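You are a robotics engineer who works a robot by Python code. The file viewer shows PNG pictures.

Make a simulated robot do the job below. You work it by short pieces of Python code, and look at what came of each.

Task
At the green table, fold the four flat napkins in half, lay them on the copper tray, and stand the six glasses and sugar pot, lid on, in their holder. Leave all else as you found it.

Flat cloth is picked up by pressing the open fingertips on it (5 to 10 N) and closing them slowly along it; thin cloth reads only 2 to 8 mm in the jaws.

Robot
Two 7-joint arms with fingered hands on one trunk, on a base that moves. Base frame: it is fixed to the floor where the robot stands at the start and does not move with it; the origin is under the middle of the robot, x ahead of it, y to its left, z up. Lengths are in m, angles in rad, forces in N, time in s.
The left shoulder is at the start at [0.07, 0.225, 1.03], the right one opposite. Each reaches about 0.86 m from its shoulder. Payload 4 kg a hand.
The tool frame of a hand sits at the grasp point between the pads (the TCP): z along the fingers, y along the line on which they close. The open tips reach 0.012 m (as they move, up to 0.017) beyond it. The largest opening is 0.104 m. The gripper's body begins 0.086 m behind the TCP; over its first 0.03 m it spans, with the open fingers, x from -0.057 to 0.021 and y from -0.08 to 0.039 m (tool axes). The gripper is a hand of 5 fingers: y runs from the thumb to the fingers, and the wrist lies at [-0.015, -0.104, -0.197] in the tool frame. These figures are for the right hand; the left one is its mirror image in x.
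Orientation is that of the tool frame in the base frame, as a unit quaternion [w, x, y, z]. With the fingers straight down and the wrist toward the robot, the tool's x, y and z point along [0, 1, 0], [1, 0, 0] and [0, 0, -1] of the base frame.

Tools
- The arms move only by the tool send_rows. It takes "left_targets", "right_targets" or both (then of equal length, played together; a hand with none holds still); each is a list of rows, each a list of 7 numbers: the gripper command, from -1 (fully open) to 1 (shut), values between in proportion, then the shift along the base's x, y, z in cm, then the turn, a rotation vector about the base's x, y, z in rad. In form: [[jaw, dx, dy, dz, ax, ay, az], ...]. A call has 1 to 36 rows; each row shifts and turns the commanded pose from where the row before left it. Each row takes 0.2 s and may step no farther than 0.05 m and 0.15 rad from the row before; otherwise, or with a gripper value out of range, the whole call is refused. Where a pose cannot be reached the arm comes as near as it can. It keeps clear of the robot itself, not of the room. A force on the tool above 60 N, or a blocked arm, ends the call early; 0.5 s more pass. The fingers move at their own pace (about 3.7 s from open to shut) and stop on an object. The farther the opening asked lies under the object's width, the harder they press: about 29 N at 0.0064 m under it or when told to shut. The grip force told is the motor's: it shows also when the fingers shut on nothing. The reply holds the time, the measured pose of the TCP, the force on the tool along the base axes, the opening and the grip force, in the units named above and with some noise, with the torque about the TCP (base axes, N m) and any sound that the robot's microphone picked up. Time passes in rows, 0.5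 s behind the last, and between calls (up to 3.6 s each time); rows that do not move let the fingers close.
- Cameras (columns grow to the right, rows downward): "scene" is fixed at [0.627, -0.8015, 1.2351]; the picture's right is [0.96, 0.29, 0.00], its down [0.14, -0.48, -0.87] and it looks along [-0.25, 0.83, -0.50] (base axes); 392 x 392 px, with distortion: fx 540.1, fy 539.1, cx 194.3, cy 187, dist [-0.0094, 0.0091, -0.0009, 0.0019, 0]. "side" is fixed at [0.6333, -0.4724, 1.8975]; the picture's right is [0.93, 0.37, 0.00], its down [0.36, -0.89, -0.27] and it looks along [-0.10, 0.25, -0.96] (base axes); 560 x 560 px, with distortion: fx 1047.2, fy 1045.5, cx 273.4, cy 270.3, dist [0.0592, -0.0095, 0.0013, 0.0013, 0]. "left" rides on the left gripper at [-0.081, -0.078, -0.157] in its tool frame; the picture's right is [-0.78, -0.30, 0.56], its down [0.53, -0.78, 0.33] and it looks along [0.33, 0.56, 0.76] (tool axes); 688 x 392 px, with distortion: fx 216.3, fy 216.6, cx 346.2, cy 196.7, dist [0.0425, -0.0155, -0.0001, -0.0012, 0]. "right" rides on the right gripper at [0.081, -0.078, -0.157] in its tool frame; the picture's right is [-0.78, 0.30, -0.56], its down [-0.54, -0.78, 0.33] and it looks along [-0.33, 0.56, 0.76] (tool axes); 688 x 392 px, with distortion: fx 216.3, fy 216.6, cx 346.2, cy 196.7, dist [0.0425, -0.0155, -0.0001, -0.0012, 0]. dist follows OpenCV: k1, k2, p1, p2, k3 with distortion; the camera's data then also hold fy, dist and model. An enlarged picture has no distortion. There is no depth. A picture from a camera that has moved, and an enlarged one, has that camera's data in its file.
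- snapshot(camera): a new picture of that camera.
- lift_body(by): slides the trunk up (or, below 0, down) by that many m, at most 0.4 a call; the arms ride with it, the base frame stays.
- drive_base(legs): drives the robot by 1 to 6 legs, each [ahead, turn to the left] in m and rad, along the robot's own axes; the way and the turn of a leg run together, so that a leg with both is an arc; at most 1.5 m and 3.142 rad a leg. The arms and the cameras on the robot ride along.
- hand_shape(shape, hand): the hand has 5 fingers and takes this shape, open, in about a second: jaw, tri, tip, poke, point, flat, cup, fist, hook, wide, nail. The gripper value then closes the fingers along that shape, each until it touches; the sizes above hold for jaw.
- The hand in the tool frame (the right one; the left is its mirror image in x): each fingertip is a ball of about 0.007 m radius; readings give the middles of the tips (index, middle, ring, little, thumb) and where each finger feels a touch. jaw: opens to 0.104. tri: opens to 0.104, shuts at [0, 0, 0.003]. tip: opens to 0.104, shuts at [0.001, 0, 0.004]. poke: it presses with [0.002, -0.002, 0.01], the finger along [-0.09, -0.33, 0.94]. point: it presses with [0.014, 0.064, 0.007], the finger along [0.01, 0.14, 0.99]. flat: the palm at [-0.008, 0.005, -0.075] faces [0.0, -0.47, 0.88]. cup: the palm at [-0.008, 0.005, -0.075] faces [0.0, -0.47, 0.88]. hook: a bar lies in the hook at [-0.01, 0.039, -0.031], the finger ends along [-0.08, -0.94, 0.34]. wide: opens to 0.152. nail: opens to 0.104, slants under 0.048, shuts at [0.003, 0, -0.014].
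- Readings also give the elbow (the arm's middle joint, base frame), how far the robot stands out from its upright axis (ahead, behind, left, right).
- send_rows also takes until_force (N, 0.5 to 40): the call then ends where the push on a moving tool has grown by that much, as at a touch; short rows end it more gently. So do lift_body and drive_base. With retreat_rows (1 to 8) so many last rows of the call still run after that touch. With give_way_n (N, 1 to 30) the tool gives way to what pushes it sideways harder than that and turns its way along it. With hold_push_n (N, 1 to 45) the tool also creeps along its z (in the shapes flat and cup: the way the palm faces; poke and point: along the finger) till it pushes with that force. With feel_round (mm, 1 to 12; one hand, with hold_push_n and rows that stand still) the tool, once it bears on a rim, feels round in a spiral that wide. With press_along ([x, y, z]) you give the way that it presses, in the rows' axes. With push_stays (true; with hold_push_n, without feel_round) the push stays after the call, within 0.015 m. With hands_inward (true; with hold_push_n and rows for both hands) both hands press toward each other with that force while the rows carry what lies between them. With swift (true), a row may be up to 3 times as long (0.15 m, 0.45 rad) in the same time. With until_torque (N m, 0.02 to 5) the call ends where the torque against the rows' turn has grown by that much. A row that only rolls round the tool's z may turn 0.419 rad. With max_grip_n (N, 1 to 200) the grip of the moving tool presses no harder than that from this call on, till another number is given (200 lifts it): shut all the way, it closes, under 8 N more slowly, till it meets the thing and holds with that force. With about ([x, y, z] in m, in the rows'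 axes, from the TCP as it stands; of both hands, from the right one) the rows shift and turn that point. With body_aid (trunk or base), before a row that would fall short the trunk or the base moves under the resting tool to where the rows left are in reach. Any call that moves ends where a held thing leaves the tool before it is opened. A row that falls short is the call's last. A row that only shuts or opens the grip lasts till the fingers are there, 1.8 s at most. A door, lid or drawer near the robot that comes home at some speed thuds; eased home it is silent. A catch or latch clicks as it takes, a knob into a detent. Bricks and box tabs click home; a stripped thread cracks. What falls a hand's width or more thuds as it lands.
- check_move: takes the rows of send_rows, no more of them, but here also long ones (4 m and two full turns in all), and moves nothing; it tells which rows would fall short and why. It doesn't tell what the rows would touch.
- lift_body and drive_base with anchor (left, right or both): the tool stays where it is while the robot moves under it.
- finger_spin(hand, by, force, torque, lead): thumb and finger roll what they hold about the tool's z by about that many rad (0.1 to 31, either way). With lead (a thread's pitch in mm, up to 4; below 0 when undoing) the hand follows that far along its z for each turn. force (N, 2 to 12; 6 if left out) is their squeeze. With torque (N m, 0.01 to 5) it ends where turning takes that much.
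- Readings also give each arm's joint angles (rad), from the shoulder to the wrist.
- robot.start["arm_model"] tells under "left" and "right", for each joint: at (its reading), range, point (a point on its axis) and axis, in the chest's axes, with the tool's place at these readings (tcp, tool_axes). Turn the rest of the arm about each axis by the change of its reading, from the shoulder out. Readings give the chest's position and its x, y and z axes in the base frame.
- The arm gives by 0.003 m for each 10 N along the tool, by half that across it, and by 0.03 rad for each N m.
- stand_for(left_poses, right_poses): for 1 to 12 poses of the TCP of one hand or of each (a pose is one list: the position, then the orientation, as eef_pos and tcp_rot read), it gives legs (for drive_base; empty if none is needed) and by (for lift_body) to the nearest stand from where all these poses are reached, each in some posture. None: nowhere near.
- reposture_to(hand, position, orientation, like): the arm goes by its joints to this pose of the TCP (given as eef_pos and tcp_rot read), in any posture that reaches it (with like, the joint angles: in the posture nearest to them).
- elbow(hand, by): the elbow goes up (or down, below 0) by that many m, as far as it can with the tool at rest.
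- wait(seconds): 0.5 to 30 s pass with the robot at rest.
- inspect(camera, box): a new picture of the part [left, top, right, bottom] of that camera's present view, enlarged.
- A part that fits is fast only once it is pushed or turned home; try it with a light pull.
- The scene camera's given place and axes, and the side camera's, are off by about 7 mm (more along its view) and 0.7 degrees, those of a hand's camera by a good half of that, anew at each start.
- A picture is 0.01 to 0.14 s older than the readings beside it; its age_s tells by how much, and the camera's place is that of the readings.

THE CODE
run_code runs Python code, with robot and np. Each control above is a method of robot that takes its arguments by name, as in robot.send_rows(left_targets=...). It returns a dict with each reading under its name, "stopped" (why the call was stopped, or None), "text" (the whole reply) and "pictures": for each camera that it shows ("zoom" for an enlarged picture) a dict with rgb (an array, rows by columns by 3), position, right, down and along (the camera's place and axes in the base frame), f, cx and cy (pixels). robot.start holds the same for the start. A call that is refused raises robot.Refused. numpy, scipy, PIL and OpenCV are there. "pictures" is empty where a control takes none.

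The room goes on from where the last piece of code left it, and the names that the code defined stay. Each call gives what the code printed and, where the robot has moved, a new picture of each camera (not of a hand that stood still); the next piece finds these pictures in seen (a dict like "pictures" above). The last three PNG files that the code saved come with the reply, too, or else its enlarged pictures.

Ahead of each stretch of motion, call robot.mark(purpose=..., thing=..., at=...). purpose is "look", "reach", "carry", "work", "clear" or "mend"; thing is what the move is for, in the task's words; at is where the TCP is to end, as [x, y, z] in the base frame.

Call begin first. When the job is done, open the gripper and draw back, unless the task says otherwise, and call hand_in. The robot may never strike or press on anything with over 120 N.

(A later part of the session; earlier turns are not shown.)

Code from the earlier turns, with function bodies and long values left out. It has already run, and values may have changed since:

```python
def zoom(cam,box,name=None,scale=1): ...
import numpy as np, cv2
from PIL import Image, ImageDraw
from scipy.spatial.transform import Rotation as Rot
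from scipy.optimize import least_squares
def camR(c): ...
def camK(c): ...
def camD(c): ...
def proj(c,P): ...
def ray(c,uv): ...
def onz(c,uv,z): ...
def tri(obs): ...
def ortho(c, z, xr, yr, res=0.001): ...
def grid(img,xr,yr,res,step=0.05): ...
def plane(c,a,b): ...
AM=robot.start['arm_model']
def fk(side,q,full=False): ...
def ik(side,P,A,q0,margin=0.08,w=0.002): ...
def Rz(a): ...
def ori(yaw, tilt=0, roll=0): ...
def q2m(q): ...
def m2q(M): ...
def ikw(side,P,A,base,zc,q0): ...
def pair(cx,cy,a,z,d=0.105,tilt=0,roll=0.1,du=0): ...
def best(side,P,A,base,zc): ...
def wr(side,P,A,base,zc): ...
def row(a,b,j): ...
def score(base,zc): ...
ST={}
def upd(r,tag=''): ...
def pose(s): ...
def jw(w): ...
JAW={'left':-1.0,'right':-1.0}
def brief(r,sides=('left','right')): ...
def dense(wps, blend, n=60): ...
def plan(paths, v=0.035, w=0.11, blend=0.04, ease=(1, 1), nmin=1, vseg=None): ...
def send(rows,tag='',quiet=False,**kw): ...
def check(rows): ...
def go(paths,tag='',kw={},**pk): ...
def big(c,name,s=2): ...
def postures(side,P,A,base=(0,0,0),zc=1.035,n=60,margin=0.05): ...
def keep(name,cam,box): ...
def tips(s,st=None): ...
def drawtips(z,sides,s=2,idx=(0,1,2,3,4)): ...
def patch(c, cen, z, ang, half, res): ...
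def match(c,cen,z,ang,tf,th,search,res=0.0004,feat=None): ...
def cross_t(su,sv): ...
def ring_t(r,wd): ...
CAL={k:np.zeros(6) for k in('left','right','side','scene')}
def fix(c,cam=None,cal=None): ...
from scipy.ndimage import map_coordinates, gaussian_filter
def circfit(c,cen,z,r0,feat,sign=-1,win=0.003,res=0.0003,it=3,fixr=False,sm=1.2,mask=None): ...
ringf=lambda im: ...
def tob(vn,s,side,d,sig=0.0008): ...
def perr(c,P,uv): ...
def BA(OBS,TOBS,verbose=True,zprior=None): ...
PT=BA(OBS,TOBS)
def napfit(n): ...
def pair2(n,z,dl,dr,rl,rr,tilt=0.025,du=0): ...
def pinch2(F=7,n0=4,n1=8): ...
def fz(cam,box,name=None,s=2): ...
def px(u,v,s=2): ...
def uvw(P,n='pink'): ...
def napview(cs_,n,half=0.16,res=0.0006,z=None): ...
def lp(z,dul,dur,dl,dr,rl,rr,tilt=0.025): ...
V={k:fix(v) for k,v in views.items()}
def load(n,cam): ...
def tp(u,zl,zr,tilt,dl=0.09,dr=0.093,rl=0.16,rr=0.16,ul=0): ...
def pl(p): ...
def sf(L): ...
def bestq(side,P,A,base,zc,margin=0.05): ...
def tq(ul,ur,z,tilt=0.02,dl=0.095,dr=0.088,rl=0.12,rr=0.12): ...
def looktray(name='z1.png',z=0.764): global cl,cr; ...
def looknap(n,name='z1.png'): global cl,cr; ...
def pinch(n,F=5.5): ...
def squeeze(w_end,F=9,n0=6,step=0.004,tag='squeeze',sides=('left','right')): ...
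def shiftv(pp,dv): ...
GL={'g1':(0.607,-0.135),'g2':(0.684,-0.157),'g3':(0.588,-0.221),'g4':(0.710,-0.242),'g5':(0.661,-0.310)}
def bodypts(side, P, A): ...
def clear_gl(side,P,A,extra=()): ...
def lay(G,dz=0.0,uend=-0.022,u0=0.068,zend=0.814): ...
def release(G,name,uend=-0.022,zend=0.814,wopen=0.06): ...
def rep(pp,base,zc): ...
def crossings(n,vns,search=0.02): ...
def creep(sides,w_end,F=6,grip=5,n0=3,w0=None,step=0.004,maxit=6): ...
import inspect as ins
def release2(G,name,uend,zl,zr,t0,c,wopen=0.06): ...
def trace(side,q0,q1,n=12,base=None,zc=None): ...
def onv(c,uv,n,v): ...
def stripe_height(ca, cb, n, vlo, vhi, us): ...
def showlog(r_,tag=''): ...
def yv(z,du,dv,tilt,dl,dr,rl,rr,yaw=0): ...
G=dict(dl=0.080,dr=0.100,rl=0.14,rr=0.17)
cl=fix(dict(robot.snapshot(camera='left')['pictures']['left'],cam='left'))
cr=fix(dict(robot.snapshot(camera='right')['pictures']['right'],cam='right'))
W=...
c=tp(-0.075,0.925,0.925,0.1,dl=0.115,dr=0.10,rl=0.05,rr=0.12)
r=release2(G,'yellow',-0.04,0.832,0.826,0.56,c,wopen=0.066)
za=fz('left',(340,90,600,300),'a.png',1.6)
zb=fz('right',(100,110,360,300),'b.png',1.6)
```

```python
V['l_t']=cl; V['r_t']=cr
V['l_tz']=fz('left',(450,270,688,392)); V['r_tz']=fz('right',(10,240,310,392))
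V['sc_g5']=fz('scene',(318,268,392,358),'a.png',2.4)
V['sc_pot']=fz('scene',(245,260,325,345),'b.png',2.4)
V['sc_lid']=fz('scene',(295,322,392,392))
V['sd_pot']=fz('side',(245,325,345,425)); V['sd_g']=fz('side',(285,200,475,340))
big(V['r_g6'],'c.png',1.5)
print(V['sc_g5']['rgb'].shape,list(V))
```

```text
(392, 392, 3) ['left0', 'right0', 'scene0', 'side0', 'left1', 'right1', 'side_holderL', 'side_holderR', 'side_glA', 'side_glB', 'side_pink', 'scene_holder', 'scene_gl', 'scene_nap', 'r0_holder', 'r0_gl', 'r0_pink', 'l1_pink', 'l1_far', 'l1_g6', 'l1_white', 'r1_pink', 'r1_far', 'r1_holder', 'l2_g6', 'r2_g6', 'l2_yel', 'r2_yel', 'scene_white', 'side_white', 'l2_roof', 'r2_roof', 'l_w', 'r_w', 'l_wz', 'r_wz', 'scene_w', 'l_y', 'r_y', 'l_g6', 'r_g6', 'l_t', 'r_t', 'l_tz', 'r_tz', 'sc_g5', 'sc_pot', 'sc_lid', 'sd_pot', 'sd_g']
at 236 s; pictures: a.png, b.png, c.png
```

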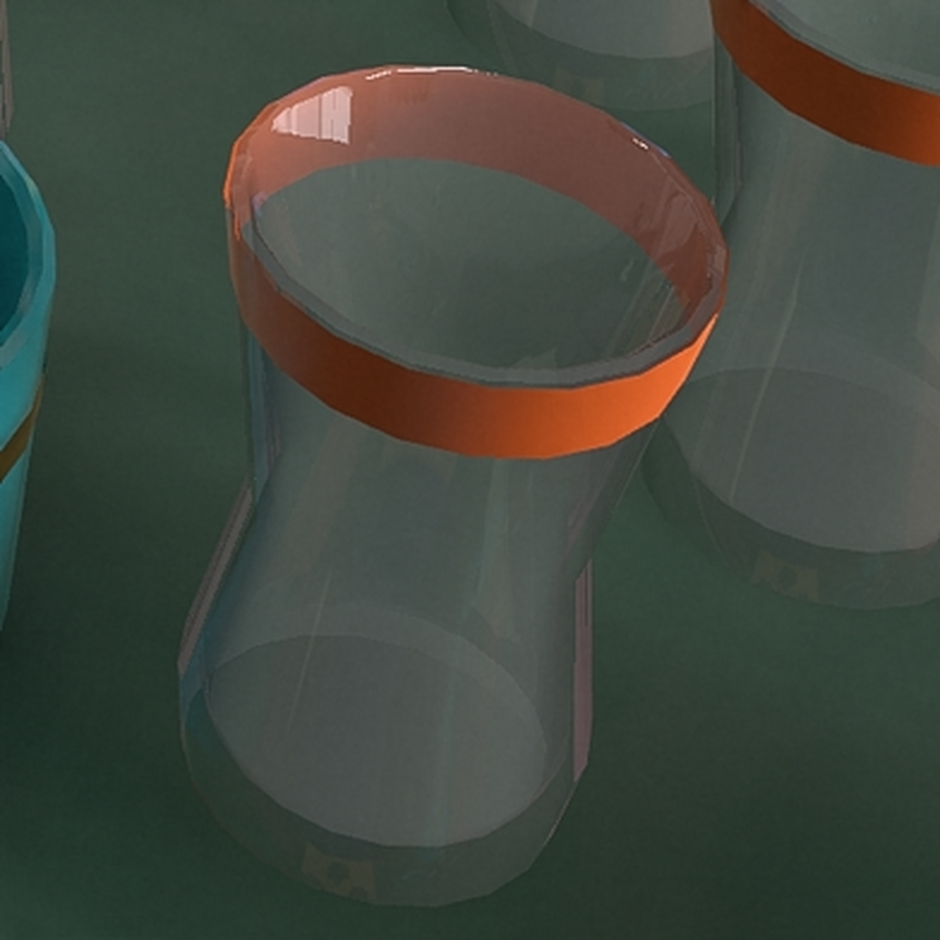

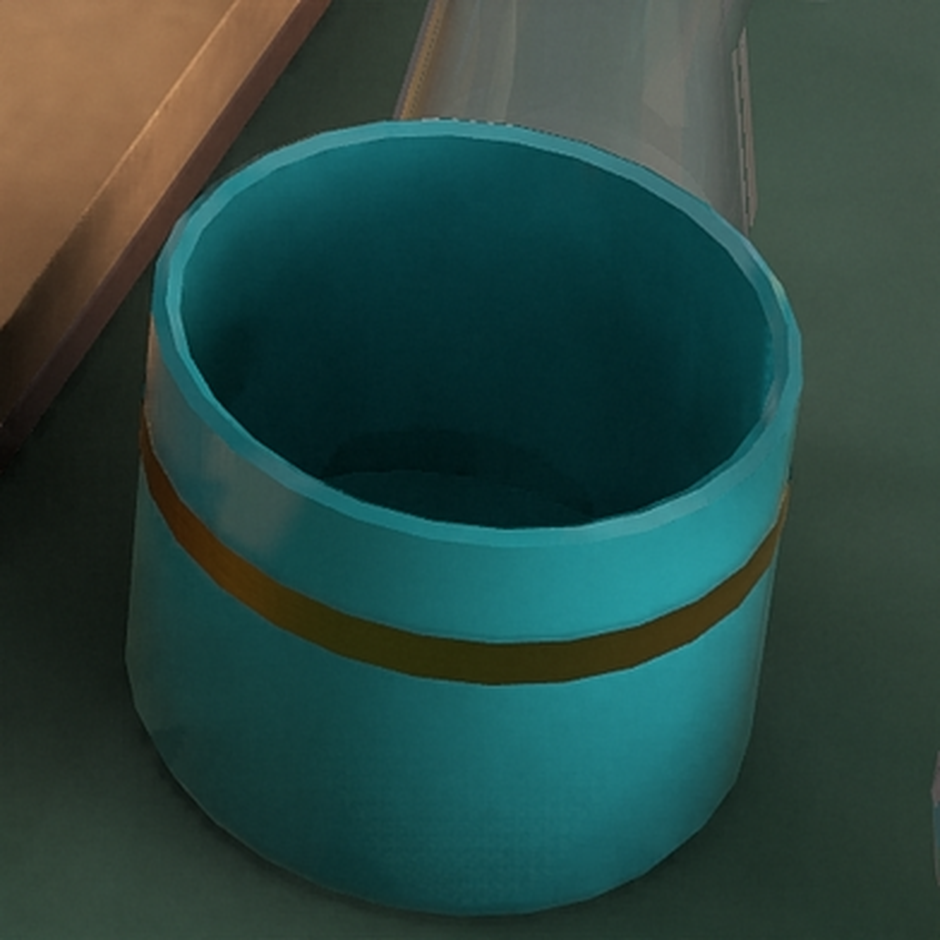

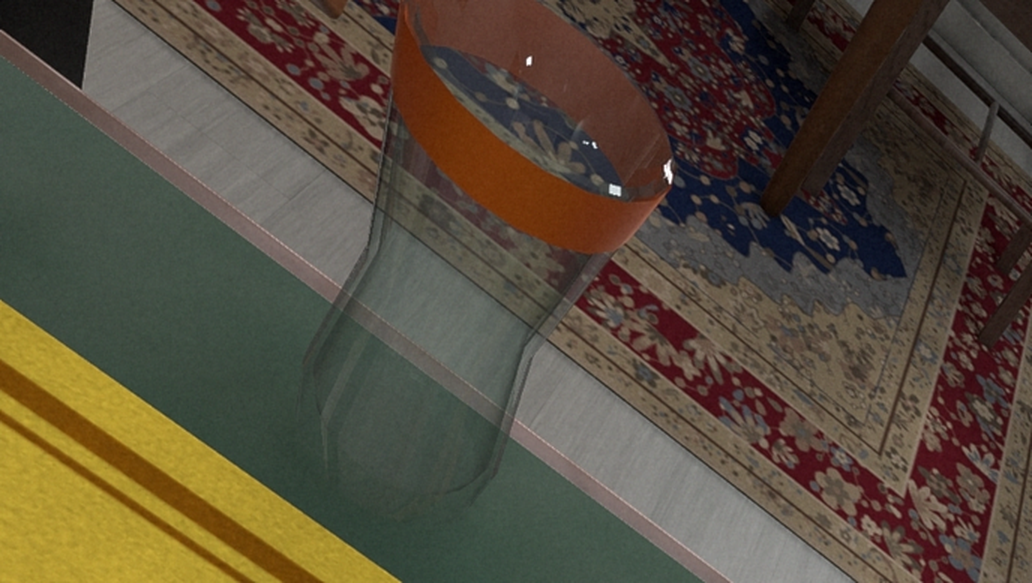

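```python
src='''
from scipy.spatial import ConvexHull
TH=np.linspace(0,2*np.pi,72,endpoint=False)
def rings(cen,prof,axis=None):
    # prof: [(dz,r),...] about the centre cen
    P=np.concatenate([np.c_[r*np.cos(TH),r*np.sin(TH),np.full(TH.size,dz)] for dz,r in prof])
    if axis is not None: P=P@Rot.from_rotvec([-axis[1],axis[0],0]).as_matrix().T
    return P+np.array(cen)
def orange(im): return (im[...,0]-im[...,1])/(im.sum(2)/3+25)
def teal(im): return (im[...,2]-im[...,0])/(im.sum(2)/3+25)
def hull_edges(c,P,feat,win,minstr,mask=None):
    Q=(P-np.array(c['position']))@camR(c).T
    if (Q[:,2]<0.02).any() or (np.hypot(Q[:,0],Q[:,1])>2.2*Q[:,2]).any(): return None
    uv=proj(c,P); h=ConvexHull(uv).vertices; n=len(TH); key=id(feat)
    if c.get('_k')!=key: c['_g']=gaussian_filter(feat(c['rgb'].astype('f4')),1.0); c['_k']=key
    g=c['_g']; sc=c['f']/Q[:,2].mean(); nx=(h//n)*n+(h+1)%n; pv=(h//n)*n+(h-1)%n
    t=uv[nx]-uv[pv]; N=np.c_[t[:,1],-t[:,0]]; N/=np.linalg.norm(N,axis=1,keepdims=True)
    N*=np.sign(((uv[h]-uv.mean(0))*N).sum(1))[:,None]
    w=max(win*sc,2.5); s=np.linspace(-w,w,41); X=uv[h,0,None]+N[:,0,None]*s; Y=uv[h,1,None]+N[:,1,None]*s
    ok=(X.min(1)>1)&(Y.min(1)>1)&(X.max(1)<g.shape[1]-2)&(Y.max(1)<g.shape[0]-2)
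    pr=map_coordinates(g,[Y,X],order=1); gr=-np.gradient(pr,axis=1); k=gr.argmax(1); 
    d=max(1,int(round(2.0/(s[1]-s[0])))); i=np.arange(len(h))
    st=pr[i,np.clip(k-d,0,40)]-pr[i,np.clip(k+d,0,40)]; ok&=(k>0)&(k<40)&(st>minstr)
    if mask is not None: ok&=mask(P[h])
    if ok.sum()<8: return None
    return h[ok],np.c_[X[i,k],Y[i,k]][ok],N[ok],sc
def fitround(views,model,x0,free,feat=orange,wins=(0.004,0.002,0.0012),minstr=0.06,mask=None,show=None,quiet=False):
    x=np.array(x0,float); free=list(free)
    for win in wins:
        E=[(c,hull_edges(c,model(x),feat,win,minstr,mask)) for c in views]; E=[(c,e) for c,e in E if e]
        if not E: return None
        def res(p,split=False):
            y=x.copy(); y[free]=p; P=model(y); o=[((proj(c,P[e[0]])-e[1])*e[2]).sum(1)/e[3] for c,e in E]
            return o if split else np.concatenate(o)
        so=least_squares(res,x[free],loss='cauchy',f_scale=0.0003,x_scale=0.001); x[free]=so.x
    if not quiet: print('   pts/inl',[(len(o),int((abs(o)<0.0005).sum())) for o in res(so.x,True)])
    if show:
        ims=[]
        for c,e in E:
            uv=proj(c,model(x)); m=0.25*np.ptp(uv,axis=0).max(); cx_,cy_=(uv.max(0)+uv.min(0))/2; hs=np.ptp(uv,axis=0).max()/2+m; k=330/(2*hs)
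            M=np.array([[k,0,165-k*cx_],[0,k,165-k*cy_]]); im=cv2.warpAffine(c['rgb'],M,(330,330),flags=cv2.INTER_CUBIC)
            for p in uv@M[:,:2].T+M[:,2]: cv2.circle(im,(int(round(p[0])),int(round(p[1]))),0,(255,255,255),-1)
            for p in e[1]@M[:,:2].T+M[:,2]: cv2.circle(im,(int(round(p[0])),int(round(p[1]))),1,(0,255,0),-1)
            ims.append(im)
        while len(ims)%4 and len(ims)>4: ims.append(ims[0]*0)
        Image.fromarray(np.vstack([np.hstack(ims[i:i+4]) for i in range(0,len(ims),4)])).save(show)
    return x
def band(x): return rings(x[:3],[(0,x[3]),(-x[5],x[4])])
'''
open('lib6.py','w').write(src); exec(src)
def cv(n):
    c=V[n]
    return c
print({k:(v.get('cam'),) for k,v in V.items()})
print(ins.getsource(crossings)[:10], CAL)
```

```text
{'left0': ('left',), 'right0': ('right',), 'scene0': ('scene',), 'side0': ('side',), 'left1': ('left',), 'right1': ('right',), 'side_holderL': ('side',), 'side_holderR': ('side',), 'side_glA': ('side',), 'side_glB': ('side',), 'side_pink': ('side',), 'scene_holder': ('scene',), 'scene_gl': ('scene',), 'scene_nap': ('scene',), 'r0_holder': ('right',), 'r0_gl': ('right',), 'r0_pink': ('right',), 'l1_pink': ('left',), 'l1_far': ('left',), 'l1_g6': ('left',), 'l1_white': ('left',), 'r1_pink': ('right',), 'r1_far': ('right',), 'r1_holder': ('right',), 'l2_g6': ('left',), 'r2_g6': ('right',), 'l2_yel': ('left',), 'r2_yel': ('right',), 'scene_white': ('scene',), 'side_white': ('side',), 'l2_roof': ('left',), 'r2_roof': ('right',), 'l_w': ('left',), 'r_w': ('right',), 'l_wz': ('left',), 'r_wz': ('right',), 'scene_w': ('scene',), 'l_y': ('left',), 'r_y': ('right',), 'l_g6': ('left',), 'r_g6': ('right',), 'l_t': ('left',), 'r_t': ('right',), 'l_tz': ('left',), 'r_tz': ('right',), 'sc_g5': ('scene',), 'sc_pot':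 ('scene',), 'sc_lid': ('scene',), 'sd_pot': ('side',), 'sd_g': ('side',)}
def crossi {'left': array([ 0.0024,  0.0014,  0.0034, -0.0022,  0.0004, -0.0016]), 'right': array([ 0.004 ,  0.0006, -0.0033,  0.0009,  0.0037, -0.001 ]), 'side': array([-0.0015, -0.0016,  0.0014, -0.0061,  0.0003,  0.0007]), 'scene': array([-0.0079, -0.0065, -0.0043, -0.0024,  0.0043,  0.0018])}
at 236 s; pictures: none, as the robot has not moved
```

```python
for k in('scene0','scene_gl','sc_g5','side_glB','sd_g'): print(k,np.array(V[k]['position']))
x=fitround([V[k] for k in('sc_g5','scene_w','side_glB','l_wz','r_wz','l_tz','r_tz')],band,[0.661,-0.310,0.84,0.026,0.025,0.009],range(6),show='a.png'); print(x)
```

```text
scene0 [ 0.6195 -0.8042  1.2429]
scene_gl [ 0.6195 -0.8042  1.2429]
sc_g5 [ 0.6195 -0.8042  1.2429]
side_glB [ 0.6312 -0.4712  1.8966]
sd_g [ 0.6312 -0.4712  1.8966]
   pts/inl [(74, 65), (74, 61), (71, 36), (35, 13), (45, 45), (37, 24), (50, 48)]
[ 0.6605 -0.3063  0.8412  0.0263  0.0238  0.0117]
at 236 s; pictures: a.png
```

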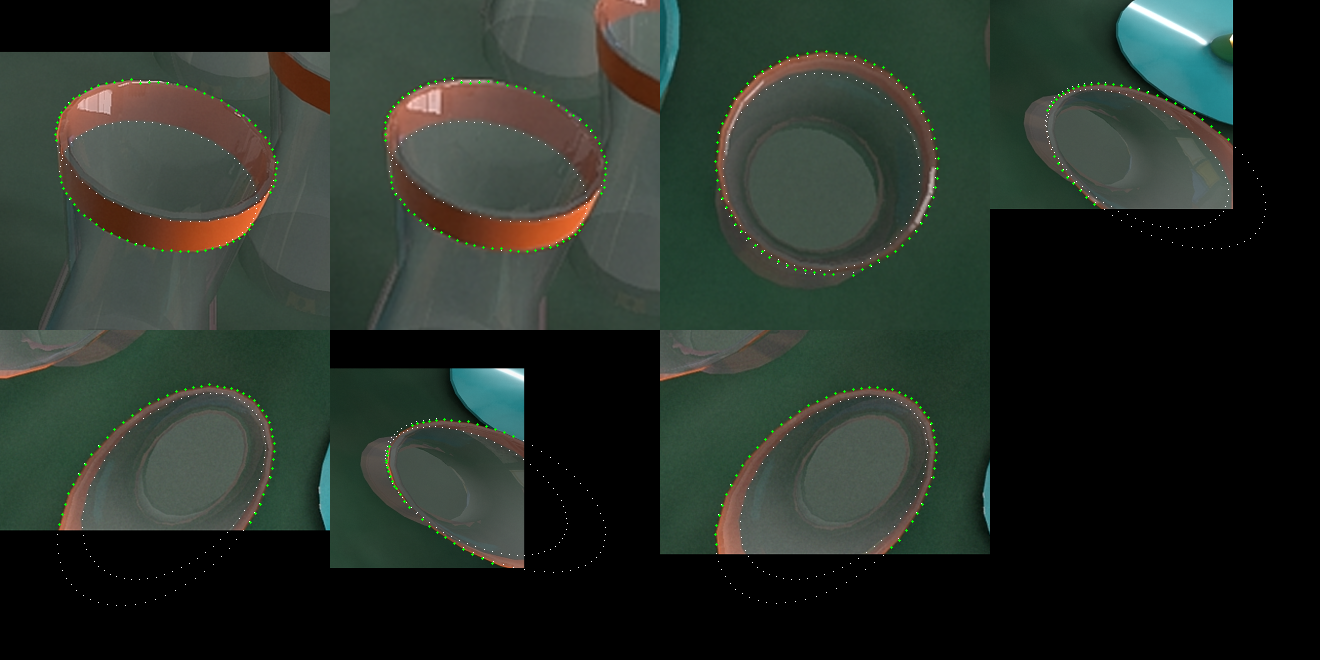

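```python
GB=[0.8412,0.0263,0.0238,0.0117]
VG={'g1':('scene_w','scene_gl','sd_g','side_glA','r0_gl','left0'),'g2':('scene_w','scene_gl','sd_g','side_glA','r0_gl','l_wz'),'g3':('scene_w','scene_gl','sd_g','side_glA','r0_gl'),'g4':('scene_w','side_glB','l_wz','r_wz','l_tz','r_tz','r0_gl'),'g5':('sc_g5','scene_w','side_glB','r_wz','r_tz'),'g6':('l_g6','r_g6','l2_g6','r2_g6','r_y','l1_g6')}
GF={}
for g,vs in VG.items():
    x=fitround([V[k] for k in vs],band,list(GL[g])+GB,[0,1,2],show='a.png' if g=='g6' else ('b.png' if g=='g1' else None)); print(g,x[:3]); GF[g]=x
potm=lambda x:rings(x[:3],[(0,x[3]),(-x[5],x[4])])
x=fitround([V[k] for k in('sc_pot','scene_w','sd_pot','side_glB')],potm,[0.585,-0.298,0.816,0.034,0.033,0.05],range(6),feat=teal,wins=(0.006,0.003,0.0015),show='c.png'); print('pot',x); POT=x
```

```text
pts/inl [(74, 71), (54, 46), (73, 68), (66, 61), (69, 43), (55, 24)]
g1 [ 0.6062 -0.1353  0.841 ]
   pts/inl [(74, 66), (61, 52), (60, 54), (70, 63), (70, 55), (8, 8)]
g2 [ 0.684  -0.1553  0.8407]
   pts/inl [(71, 60), (63, 49), (68, 55), (69, 57), (74, 64)]
g3 [ 0.5866 -0.2163  0.8406]
   pts/inl [(40, 29), (50, 24), (63, 31), (70, 65), (62, 44), (69, 61), (29, 15)]
g4 [ 0.7103 -0.2437  0.8411]
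   pts/inl [(74, 67), (74, 61), (71, 32), (45, 45), (50, 50)]
g5 [ 0.6606 -0.3064  0.8413]
   pts/inl [(70, 65), (22, 11), (71, 59), (69, 54), (69, 17), (8, 3)]
g6 [1.0607 0.2281 0.842 ]
   pts/inl [(66, 54), (63, 37), (74, 65), (71, 59)]
pot [ 0.5832 -0.2961  0.8135  0.0353  0.0292  0.0584]
at 236 s; pictures: b.png, a.png, c.png
```

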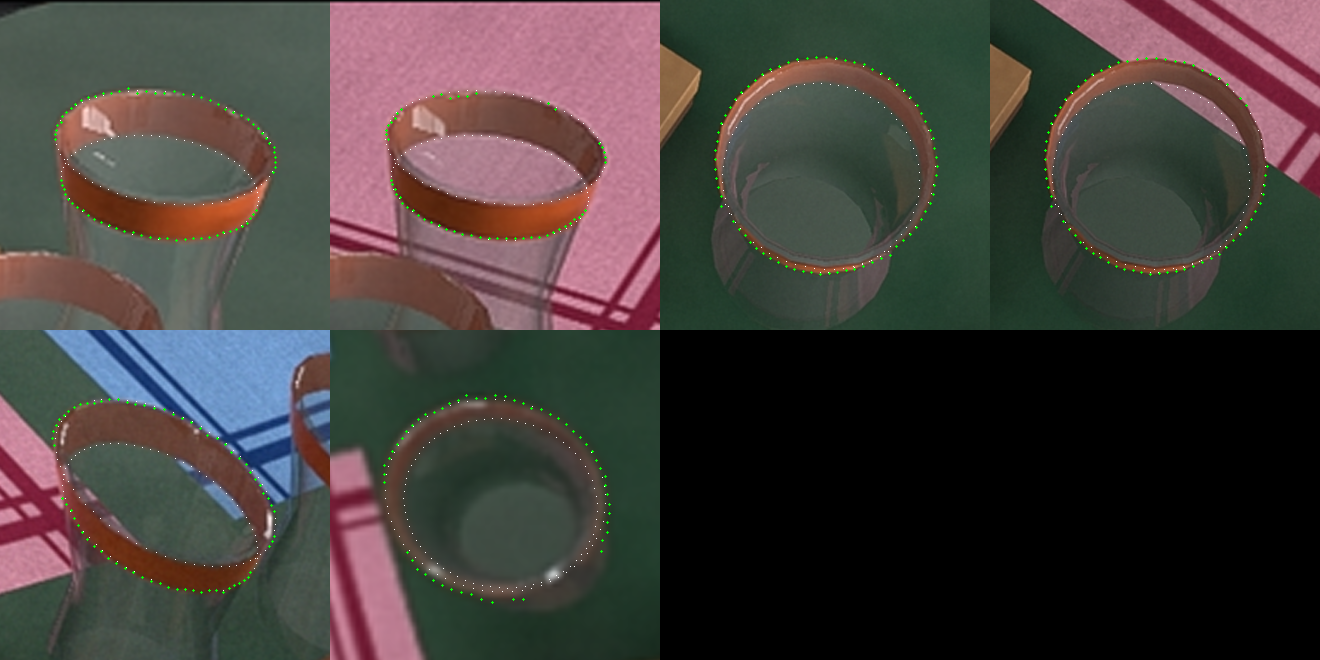

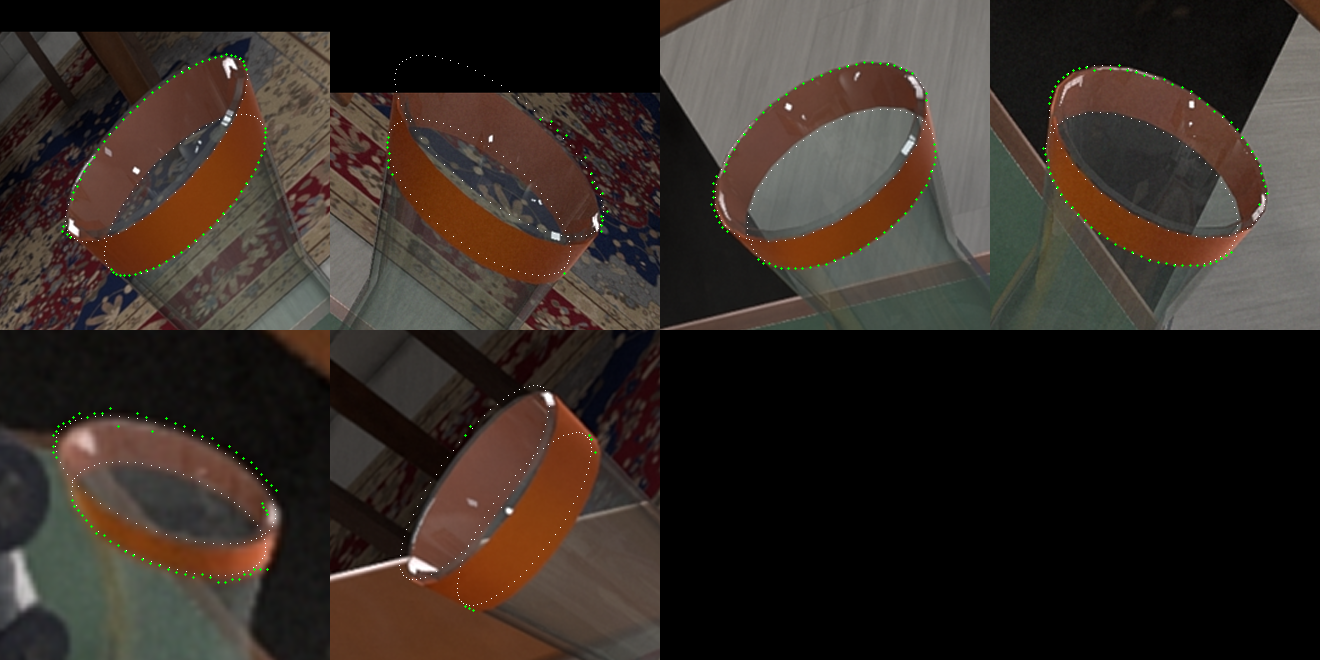

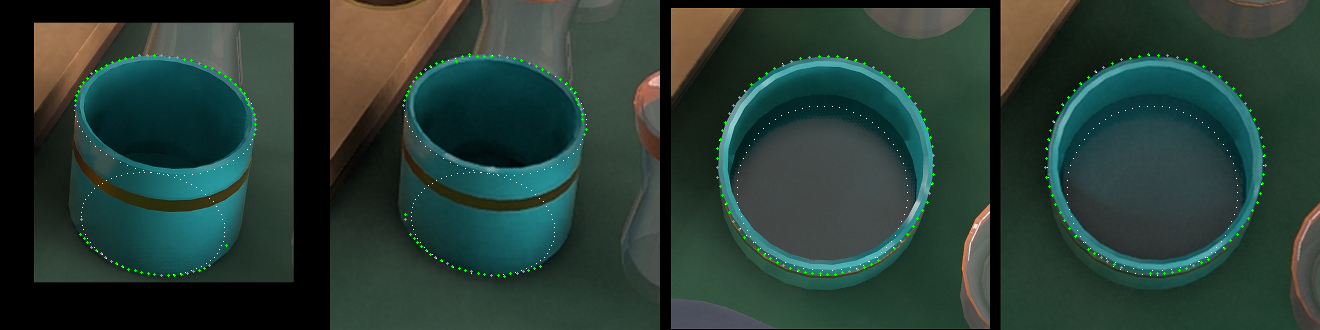

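```python
for g in GF: GL[g]=tuple(GF[g][:2])
qs={s:np.array(ST[s+'_joint angles']) for s in('left','right')}
def gp(xy,z,yawdeg,tilt=0,roll=0): return (np.array([xy[0],xy[1],z]),ori(np.radians(yawdeg),tilt,roll))
b0=ST['robot x, y, heading']
for h in(-0.385,-0.55,-0.7):
    b=(b0[0],b0[1],h)
    print(h,'g6',[(t,rep({'left':gp(GL['g6'],0.828,0,t)},b,1.08)) for t in(0,0.1,0.2,0.3)])
    for s,hn,yaw in[('left','hA',-50),('left','hC',-55),('left','hD',-55),('right','hF',-20),('right','hE',10),('right','hD',-40),('right','hB',20),('right','hP',-12.7),('left','hP',-12.7)]:
        o=[]
        for z in(0.836,0.90):
            q,e=bestq(s,*gp(PT[hn],z,yaw),b,1.08); rg=np.array(AM[s]['range']); o.append((round(wr(s,*gp(PT[hn],z,yaw),b,1.08),3),round(e*1000),np.round(q,2).tolist()))
        print('  ',s,hn,yaw,o[0],o[1][:2])
```

```text
-0.385 g6 [(0, '0.660/15'), (0.1, '0.642/0'), (0.2, '0.625/0'), (0.3, '0.611/0')]
   left hA -50 (np.float64(0.313), 0, [1.05, 0.27, -1.29, 2.25, 0.59, -1.76, 1.16]) (np.float64(0.311), 0)
   left hC -55 (np.float64(0.329), 0, [1.06, 0.08, -1.37, 2.19, 0.57, -1.8, 1.2]) (np.float64(0.328), 0)
   left hD -55 (np.float64(0.488), 0, [1.15, -0.19, -1.3, 1.54, 0.58, -1.51, 0.95]) (np.float64(0.487), 0)
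   right hF -20 (np.float64(0.258), 0, [1.47, 1.44, -1.64, 2.44, 0.85, -1.14, 1.13]) (np.float64(0.255), 0)
   right hE 10 (np.float64(0.232), 16, [1.43, 1.52, -1.61, 2.46, 1.16, -0.88, 0.5]) (np.float64(0.229), 18)
   right hD -40 (np.float64(0.284), 0, [1.45, 1.04, -1.61, 2.35, 0.79, -1.56, 1.65]) (np.float64(0.282), 0)
   right hB 20 (np.float64(0.303), 0, [1.47, 0.91, -1.62, 2.29, 1.01, -1.02, 0.78]) (np.float64(0.301), 0)
   right hP -12.7 (np.float64(0.233), 16, [1.39, 1.04, -1.56, 2.46, 0.81, -1.38, 1.32]) (np.float64(0.231), 17)
   left hP -12.7 (np.float64(0.453), 0, [1.34, -0.23, -1.54, 1.7, 0.76, -1.96, 1.92]) (np.float64(0.452), 0)
-0.55 g6 [(0, '0.632/0'), (0.1, '0.614/0'), (0.2, '0.598/0'), (0.3, '0.584/0')]
   left hA -50 (np.float64(0.278), 0, [1.0, 0.42, -1.24, 2.37, 0.58, -1.84, 1.24]) (np.float64(0.275), 0)
   left hC -55 (np.float64(0.297), 0, [1.03, 0.22, -1.32, 2.3, 0.54, -1.89, 1.28]) (np.float64(0.295), 0)
   left hD -55 (np.float64(0.455), 0, [1.13, -0.0, -1.26, 1.69, 0.56, -1.6, 1.03]) (np.float64(0.453), 0)
   right hF -20 (np.float64(0.292), 0, [1.46, 1.16, -1.6, 2.32, 0.87, -1.16, 1.11]) (np.float64(0.29), 0)
   right hE 10 (np.float64(0.265), 0, [1.48, 1.25, -1.65, 2.42, 1.1, -0.92, 0.57]) (np.float64(0.262), 0)
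   right hD -40 (np.float64(0.323), 0, [1.47, 0.8, -1.61, 2.22, 0.8, -1.53, 1.59]) (np.float64(0.321), 0)
   right hB 20 (np.float64(0.341), 0, [1.5, 0.68, -1.63, 2.15, 1.06, -0.98, 0.7]) (np.float64(0.339), 0)
   right hP -12.7 (np.float64(0.272), 0, [1.43, 0.83, -1.59, 2.4, 0.79, -1.36, 1.31]) (np.float64(0.269), 0)
   left hP -12.7 (np.float64(0.424), 0, [1.44, -0.07, -1.6, 1.82, 0.89, -1.96, 2.11]) (np.float64(0.422), 0)
-0.7 g6 [(0, '0.613/0'), (0.1, '0.595/0'), (0.2, '0.579/0'), (0.3, '0.564/0')]
   left hA -50 (np.float64(0.244), 6, [0.95, 0.55, -1.17, 2.46, 0.58, -1.91, 1.31]) (np.float64(0.241), 8)
   left hC -55 (np.float64(0.267), 0, [1.01, 0.35, -1.29, 2.41, 0.54, -1.96, 1.37]) (np.float64(0.264), 0)
   left hD -55 (np.float64(0.423), 0, [1.1, 0.17, -1.21, 1.83, 0.55, -1.67, 1.1]) (np.float64(0.421), 0)
   right hF -20 (np.float64(0.326), 0, [1.47, 0.93, -1.6, 2.2, 0.9, -1.16, 1.06]) (np.float64(0.324), 0)
   right hE 10 (np.float64(0.298), 0, [1.5, 1.02, -1.65, 2.3, 1.14, -0.91, 0.54]) (np.float64(0.296), 0)
   right hD -40 (np.float64(0.358), 0, [1.48, 0.6, -1.62, 2.09, 0.82, -1.49, 1.54]) (np.float64(0.356), 0)
   right hB 20 (np.float64(0.376), 0, [1.51, 0.48, -1.65, 2.02, 1.13, -0.94, 0.62]) (np.float64(0.374), 0)
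   right hP -12.7 (np.float64(0.306), 0, [1.44, 0.64, -1.6, 2.27, 0.82, -1.32, 1.24]) (np.float64(0.304), 0)
   left hP -12.7 (np.float64(0.395), 0, [1.5, 0.09, -1.65, 1.94, 0.99, -1.96, 2.25]) (np.float64(0.393), 0)
at 236 s; pictures: none, as the robot has not moved
```

```python
robot.mark(purpose='reach',thing='glass',at=[float(GL['g5'][0]),float(GL['g5'][1]),0.829])
for s in('left','right'):
    r=upd(robot.hand_shape(shape='tri',hand=s),'shape'); JAW[s]=-1.0; print(r[s+'_fingertips'],r[s+'_gripper_width'],r['time_s'])
r=upd(robot.drive_base(legs=[[0,-0.19]],anchor='both'),'drive'); brief(r)
print(r['left_joint angles'],r['right_joint angles'],r['left_elbow'],r['right_elbow'])
```

```text
[[-0.0086, 0.0574, 0.0032], [0.008, 0.059, 0.0036], [0.0251, -0.0069, -0.054], [0.0362, -0.0085, -0.0572], [0.0007, -0.0583, 0.0021]] 0.1034 236.5
[[0.0093, 0.0577, 0.0033], [-0.0092, 0.0585, 0.0039], [-0.0251, -0.007, -0.0528], [-0.0367, -0.0088, -0.057], [0.0005, -0.0596, 0.0023]] 0.0967 237.4
t 240.6 stopped: None
  left [0.8161, -0.1924, 0.9237] [0.057, 0.782, 0.62, 0.012] F [-0.3, 0.5, 0.1] w 0.1039 g 0.1
  right [0.7673, -0.4036, 0.9245] [0.002, 0.777, 0.625, 0.079] F [-0.7, 0.3, 1.4] w 0.0962 g 0.1
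  > robot x, y, heading: [0.153, 0.0715, -0.572]
  > stops so far: 1
[1.262, 0.365, -0.977, 1.391, 0.503, -1.59, 1.073] [1.588, 0.244, -1.503, 0.78, 1.491, -0.88, 0.234] [0.642, 0.144, 0.991] [0.329, -0.383, 1.083]
at 241 s; pictures: scene, right, left, side
```

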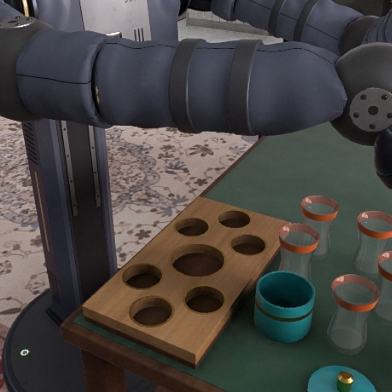

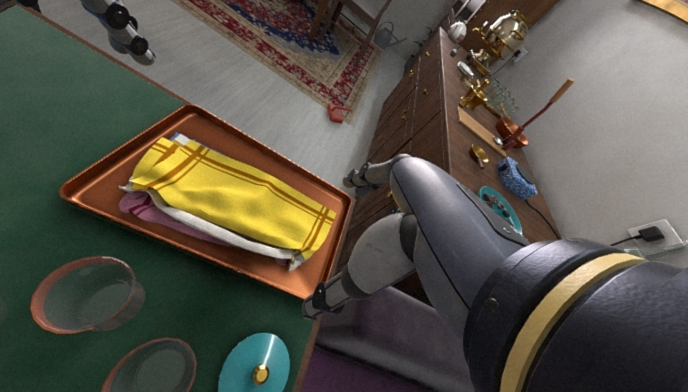

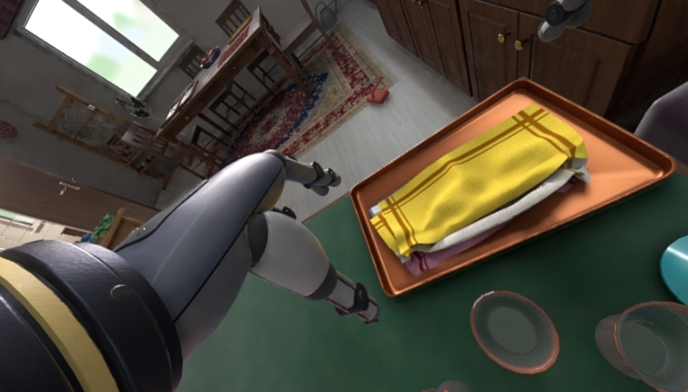

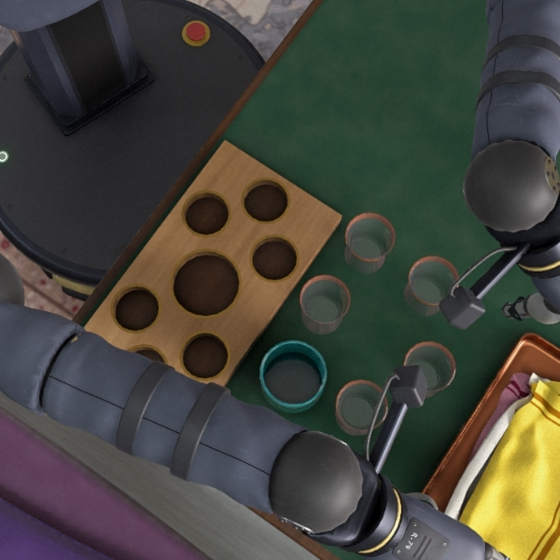

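```python
ZG=0.829; JO=jw(0.067)
Rg=gp(GL['g5'],ZG,-25); Lg=gp(GL['g6'],ZG,0,0.03)
up=lambda p,dz:(p[0]+[0,0,dz],p[1])
robot.mark(purpose='reach',thing='glasses',at=[float(x) for x in Rg[0]])
r=go({'right':[up(Rg,0.05)+(JO,),Rg+(JO,)],'left':[up(Lg,0.05)+(JO,),Lg+(JO,)]},'reach_g',vseg=[0.038,0.013],w=0.1,blend=0.02)
print(r['left_joint angles'],r['right_joint angles'],r['left_elbow'],r['right_elbow'])
def handview(s,P,half=0.06,name=None):
    c=fix(dict(robot.snapshot(camera=s)['pictures'][s],cam=s)); uv=proj(c,[P])[0]; d=np.linalg.norm(np.array(P)-c['position']); h=c['f']*half/d
    box=[int(max(0,uv[0]-h)),int(max(0,uv[1]-h)),int(min(688,uv[0]+h)),int(min(392,uv[1]+h))]
    return fz(s,box,name,1.5)
vr=handview('right',Rg[0]+[0,0,-0.015],0.065,'a.png'); vl=handview('left',Lg[0]+[0,0,-0.015],0.065,'b.png')
for g,c in(('g5',vr),('g6',vl)):
    x=fitround([c],band,list(GL[g])+GB,[0,1],show='c.png'); print(g,x[:3],(x[:2]-GL[g])*1000)
    x=fitround([c],band,list(GL[g])+GB,[0,1,2]); print(g,x[:3],(x[:2]-GL[g])*1000)
```

```text
t 247.5 stopped: None
  right [0.6603, -0.3061, 0.8287] [0.001, 0.843, 0.537, -0.002] F [-0.8, 0.6, 0.2] w 0.0689 g 0.1
  left [1.0608, 0.2263, 0.8303] [0.009, 0.706, 0.708, 0.012] F [0.9, 1.1, -0.7] w 0.0689 g 0.0
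  > left joints allow a turn about the tool's z of: [0.349, -0.698]
  > right joints allow a turn about the tool's z of: [1.92, -1.92]
  > robot x, y, heading: [0.153, 0.0715, -0.572]
  > stops so far: 1
  err right [-0.3  0.3 -0.3] [-0.004  0.002 -0.   ]
  err left [ 0.1 -1.8  1.3] [0.004 0.    0.003]
[1.19, 0.82, -0.73, 0.625, 0.794, -1.011, 0.279] [1.592, 0.405, -1.766, 1.536, 0.986, -1.082, 1.203] [0.645, 0.297, 1.002] [0.29, -0.419, 1.078]
   pts/inl [(54, 52)]
g5 [ 0.6602 -0.3062  0.8412] [-0.3944  0.1896]
   pts/inl [(54, 52)]
g5 [ 0.6603 -0.3064  0.8408] [-0.2504 -0.0403]
   pts/inl [(60, 45)]
g6 [1.0617 0.2273 0.8412] [ 1.0101 -0.7429]
   pts/inl [(58, 57)]
g6 [1.0606 0.2266 0.8432] [-0.1428 -1.5243]
at 248 s; pictures: scene, right, left, side, a.png, b.png, c.png
```

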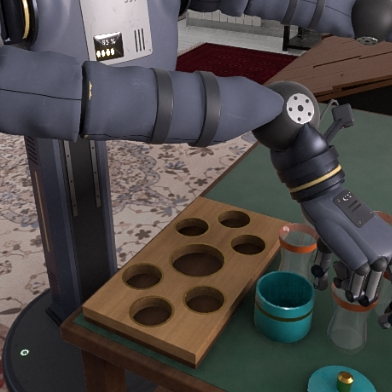

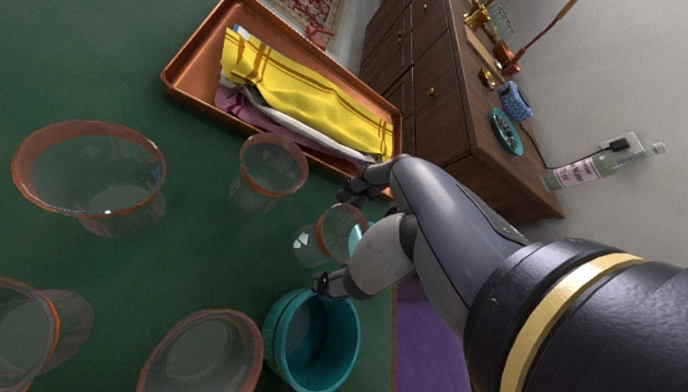

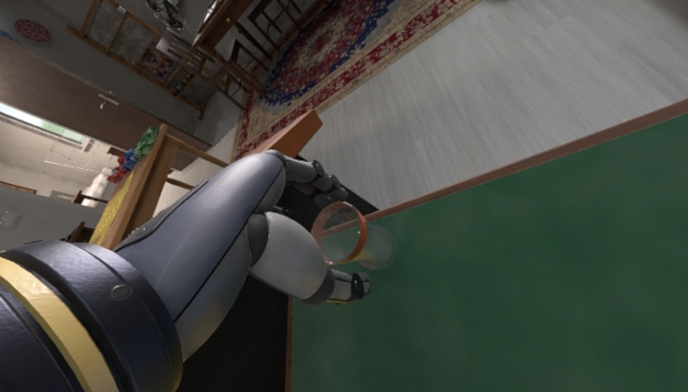

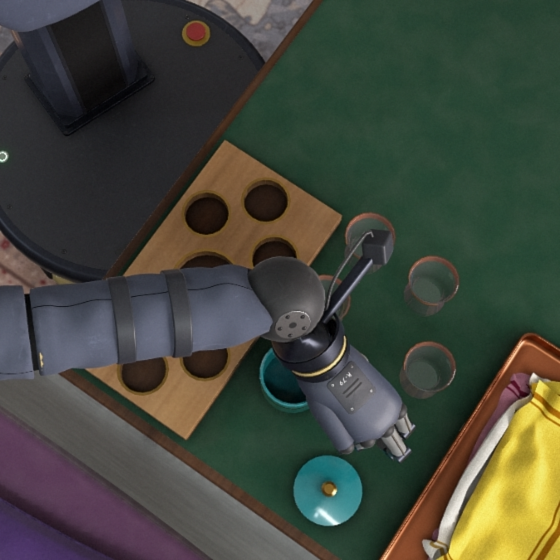

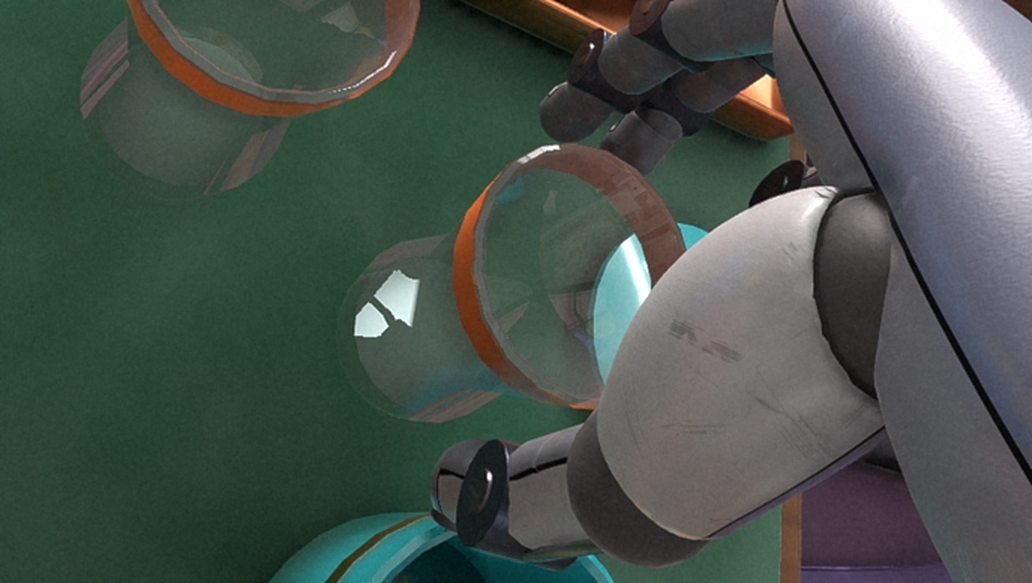

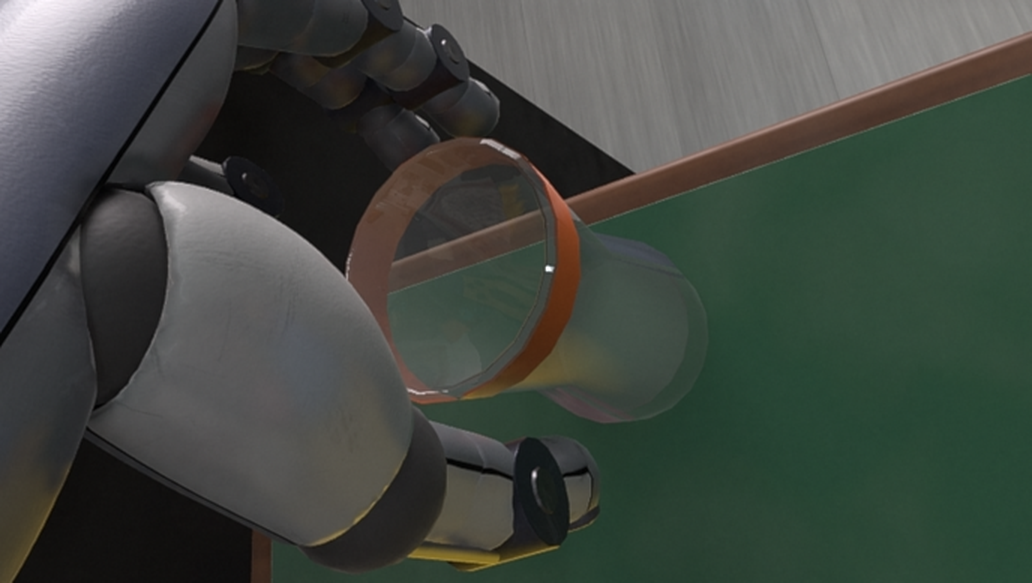

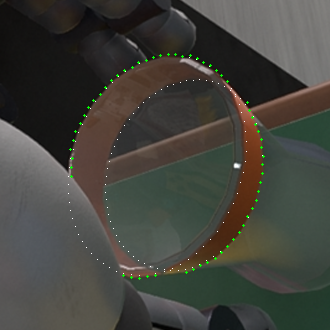

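```python
r=send({s+'_targets':[[1,0,0,0,0,0,0]]*2 for s in('left','right')},'grip',max_grip_n=10); showlog(r)
print(r['right_fingertips'],r.get('right_touch'),r.get('left_touch'))
vr=handview('right',Rg[0]+[0,0,-0.015],0.065,'a.png'); vl=handview('left',Lg[0]+[0,0,-0.015],0.065,'b.png')
bandt=lambda x:rings(x[:3],[(0,x[3]),(-x[5],x[4])],axis=x[6:8])
for g,c in(('g5',vr),('g6',vl)):
    x=fitround([c],band,list(GL[g])+GB,[0,1,2]); print(g,x[:3],(x[:2]-GL[g])*1000)
    x=fitround([c],bandt,list(GL[g])+GB+[0,0],[0,1,2,6,7]); print(g,x[:3],x[6:])
```

```text
t 249.8 stopped: None
  left [1.061, 0.227, 0.8292] [0.009, 0.706, 0.708, 0.011] F [0.6, 0.8, -0.3] w 0.035 g 10.0
  right [0.6604, -0.3062, 0.8284] [0.001, 0.843, 0.537, -0.002] F [-0.8, 0.7, 0.1] w 0.0367 g 7.9
  > left_mean force: [0.88, 0.94, -0.54]
  > left_touch: [[-0.0062, 0.0203, 0.0041], [0.0081, 0.0194, 0.0032], -, -, [0.0012, -0.023, 0.0025]]
  > right_mean force: [-0.71, 0.66, 0.12]
  > right_touch: [[0.0059, 0.0208, 0.0034], [-0.0079, 0.0181, 0.0035], -, -, [-0.0011, -0.0237, 0.0021]]
  > left joints allow a turn about the tool's z of: [0.349, -0.698]
  > right joints allow a turn about the tool's z of: [1.92, -1.92]
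  > robot x, y, heading: [0.153, 0.0715, -0.572]
  > stops so far: 1
   l w 0.035 g 10.0 Fz -0.3 tilt 0.028 roll 0.003 z [ 66.6  66.6 131.1 137.7  66.1] y [ 23.8  24.1  -6.7  -6.2 -28. ] touch [0, 1, 4]
   r w 0.0367 g 7.9 Fz 0.1 tilt -0.000 roll -0.004 z [ 64.5  64.4 130.9 136.1  65.6] y [ 24.1  23.5  -7.   -7.2 -29.1] touch [0, 1, 4]
[[0.0098, 0.0241, 0.0041], [-0.0094, 0.0235, 0.0043], [-0.0253, -0.007, -0.0621], [-0.0361, -0.0072, -0.0672], [0.0015, -0.0291, 0.0031]] [[0.0059, 0.0208, 0.0034], [-0.0079, 0.0181, 0.0035], None, None, [-0.0011, -0.0237, 0.0021]] [[-0.0062, 0.0203, 0.0041], [0.0081, 0.0194, 0.0032], None, None, [0.0012, -0.023, 0.0025]]
   pts/inl [(39, 35)]
g5 [ 0.6594 -0.306   0.8406] [-1.1009  0.3842]
   pts/inl [(38, 37)]
g5 [ 0.6592 -0.3057  0.8413] [-0.0279 -0.0318]
   pts/inl [(45, 41)]
g6 [1.0589 0.2267 0.8433] [-1.8667 -1.4241]
   pts/inl [(46, 44)]
g6 [1.0597 0.2274 0.8416] [-0.0232 -0.0134]
at 250 s; pictures: scene, right, left, side, a.png, b.png
```

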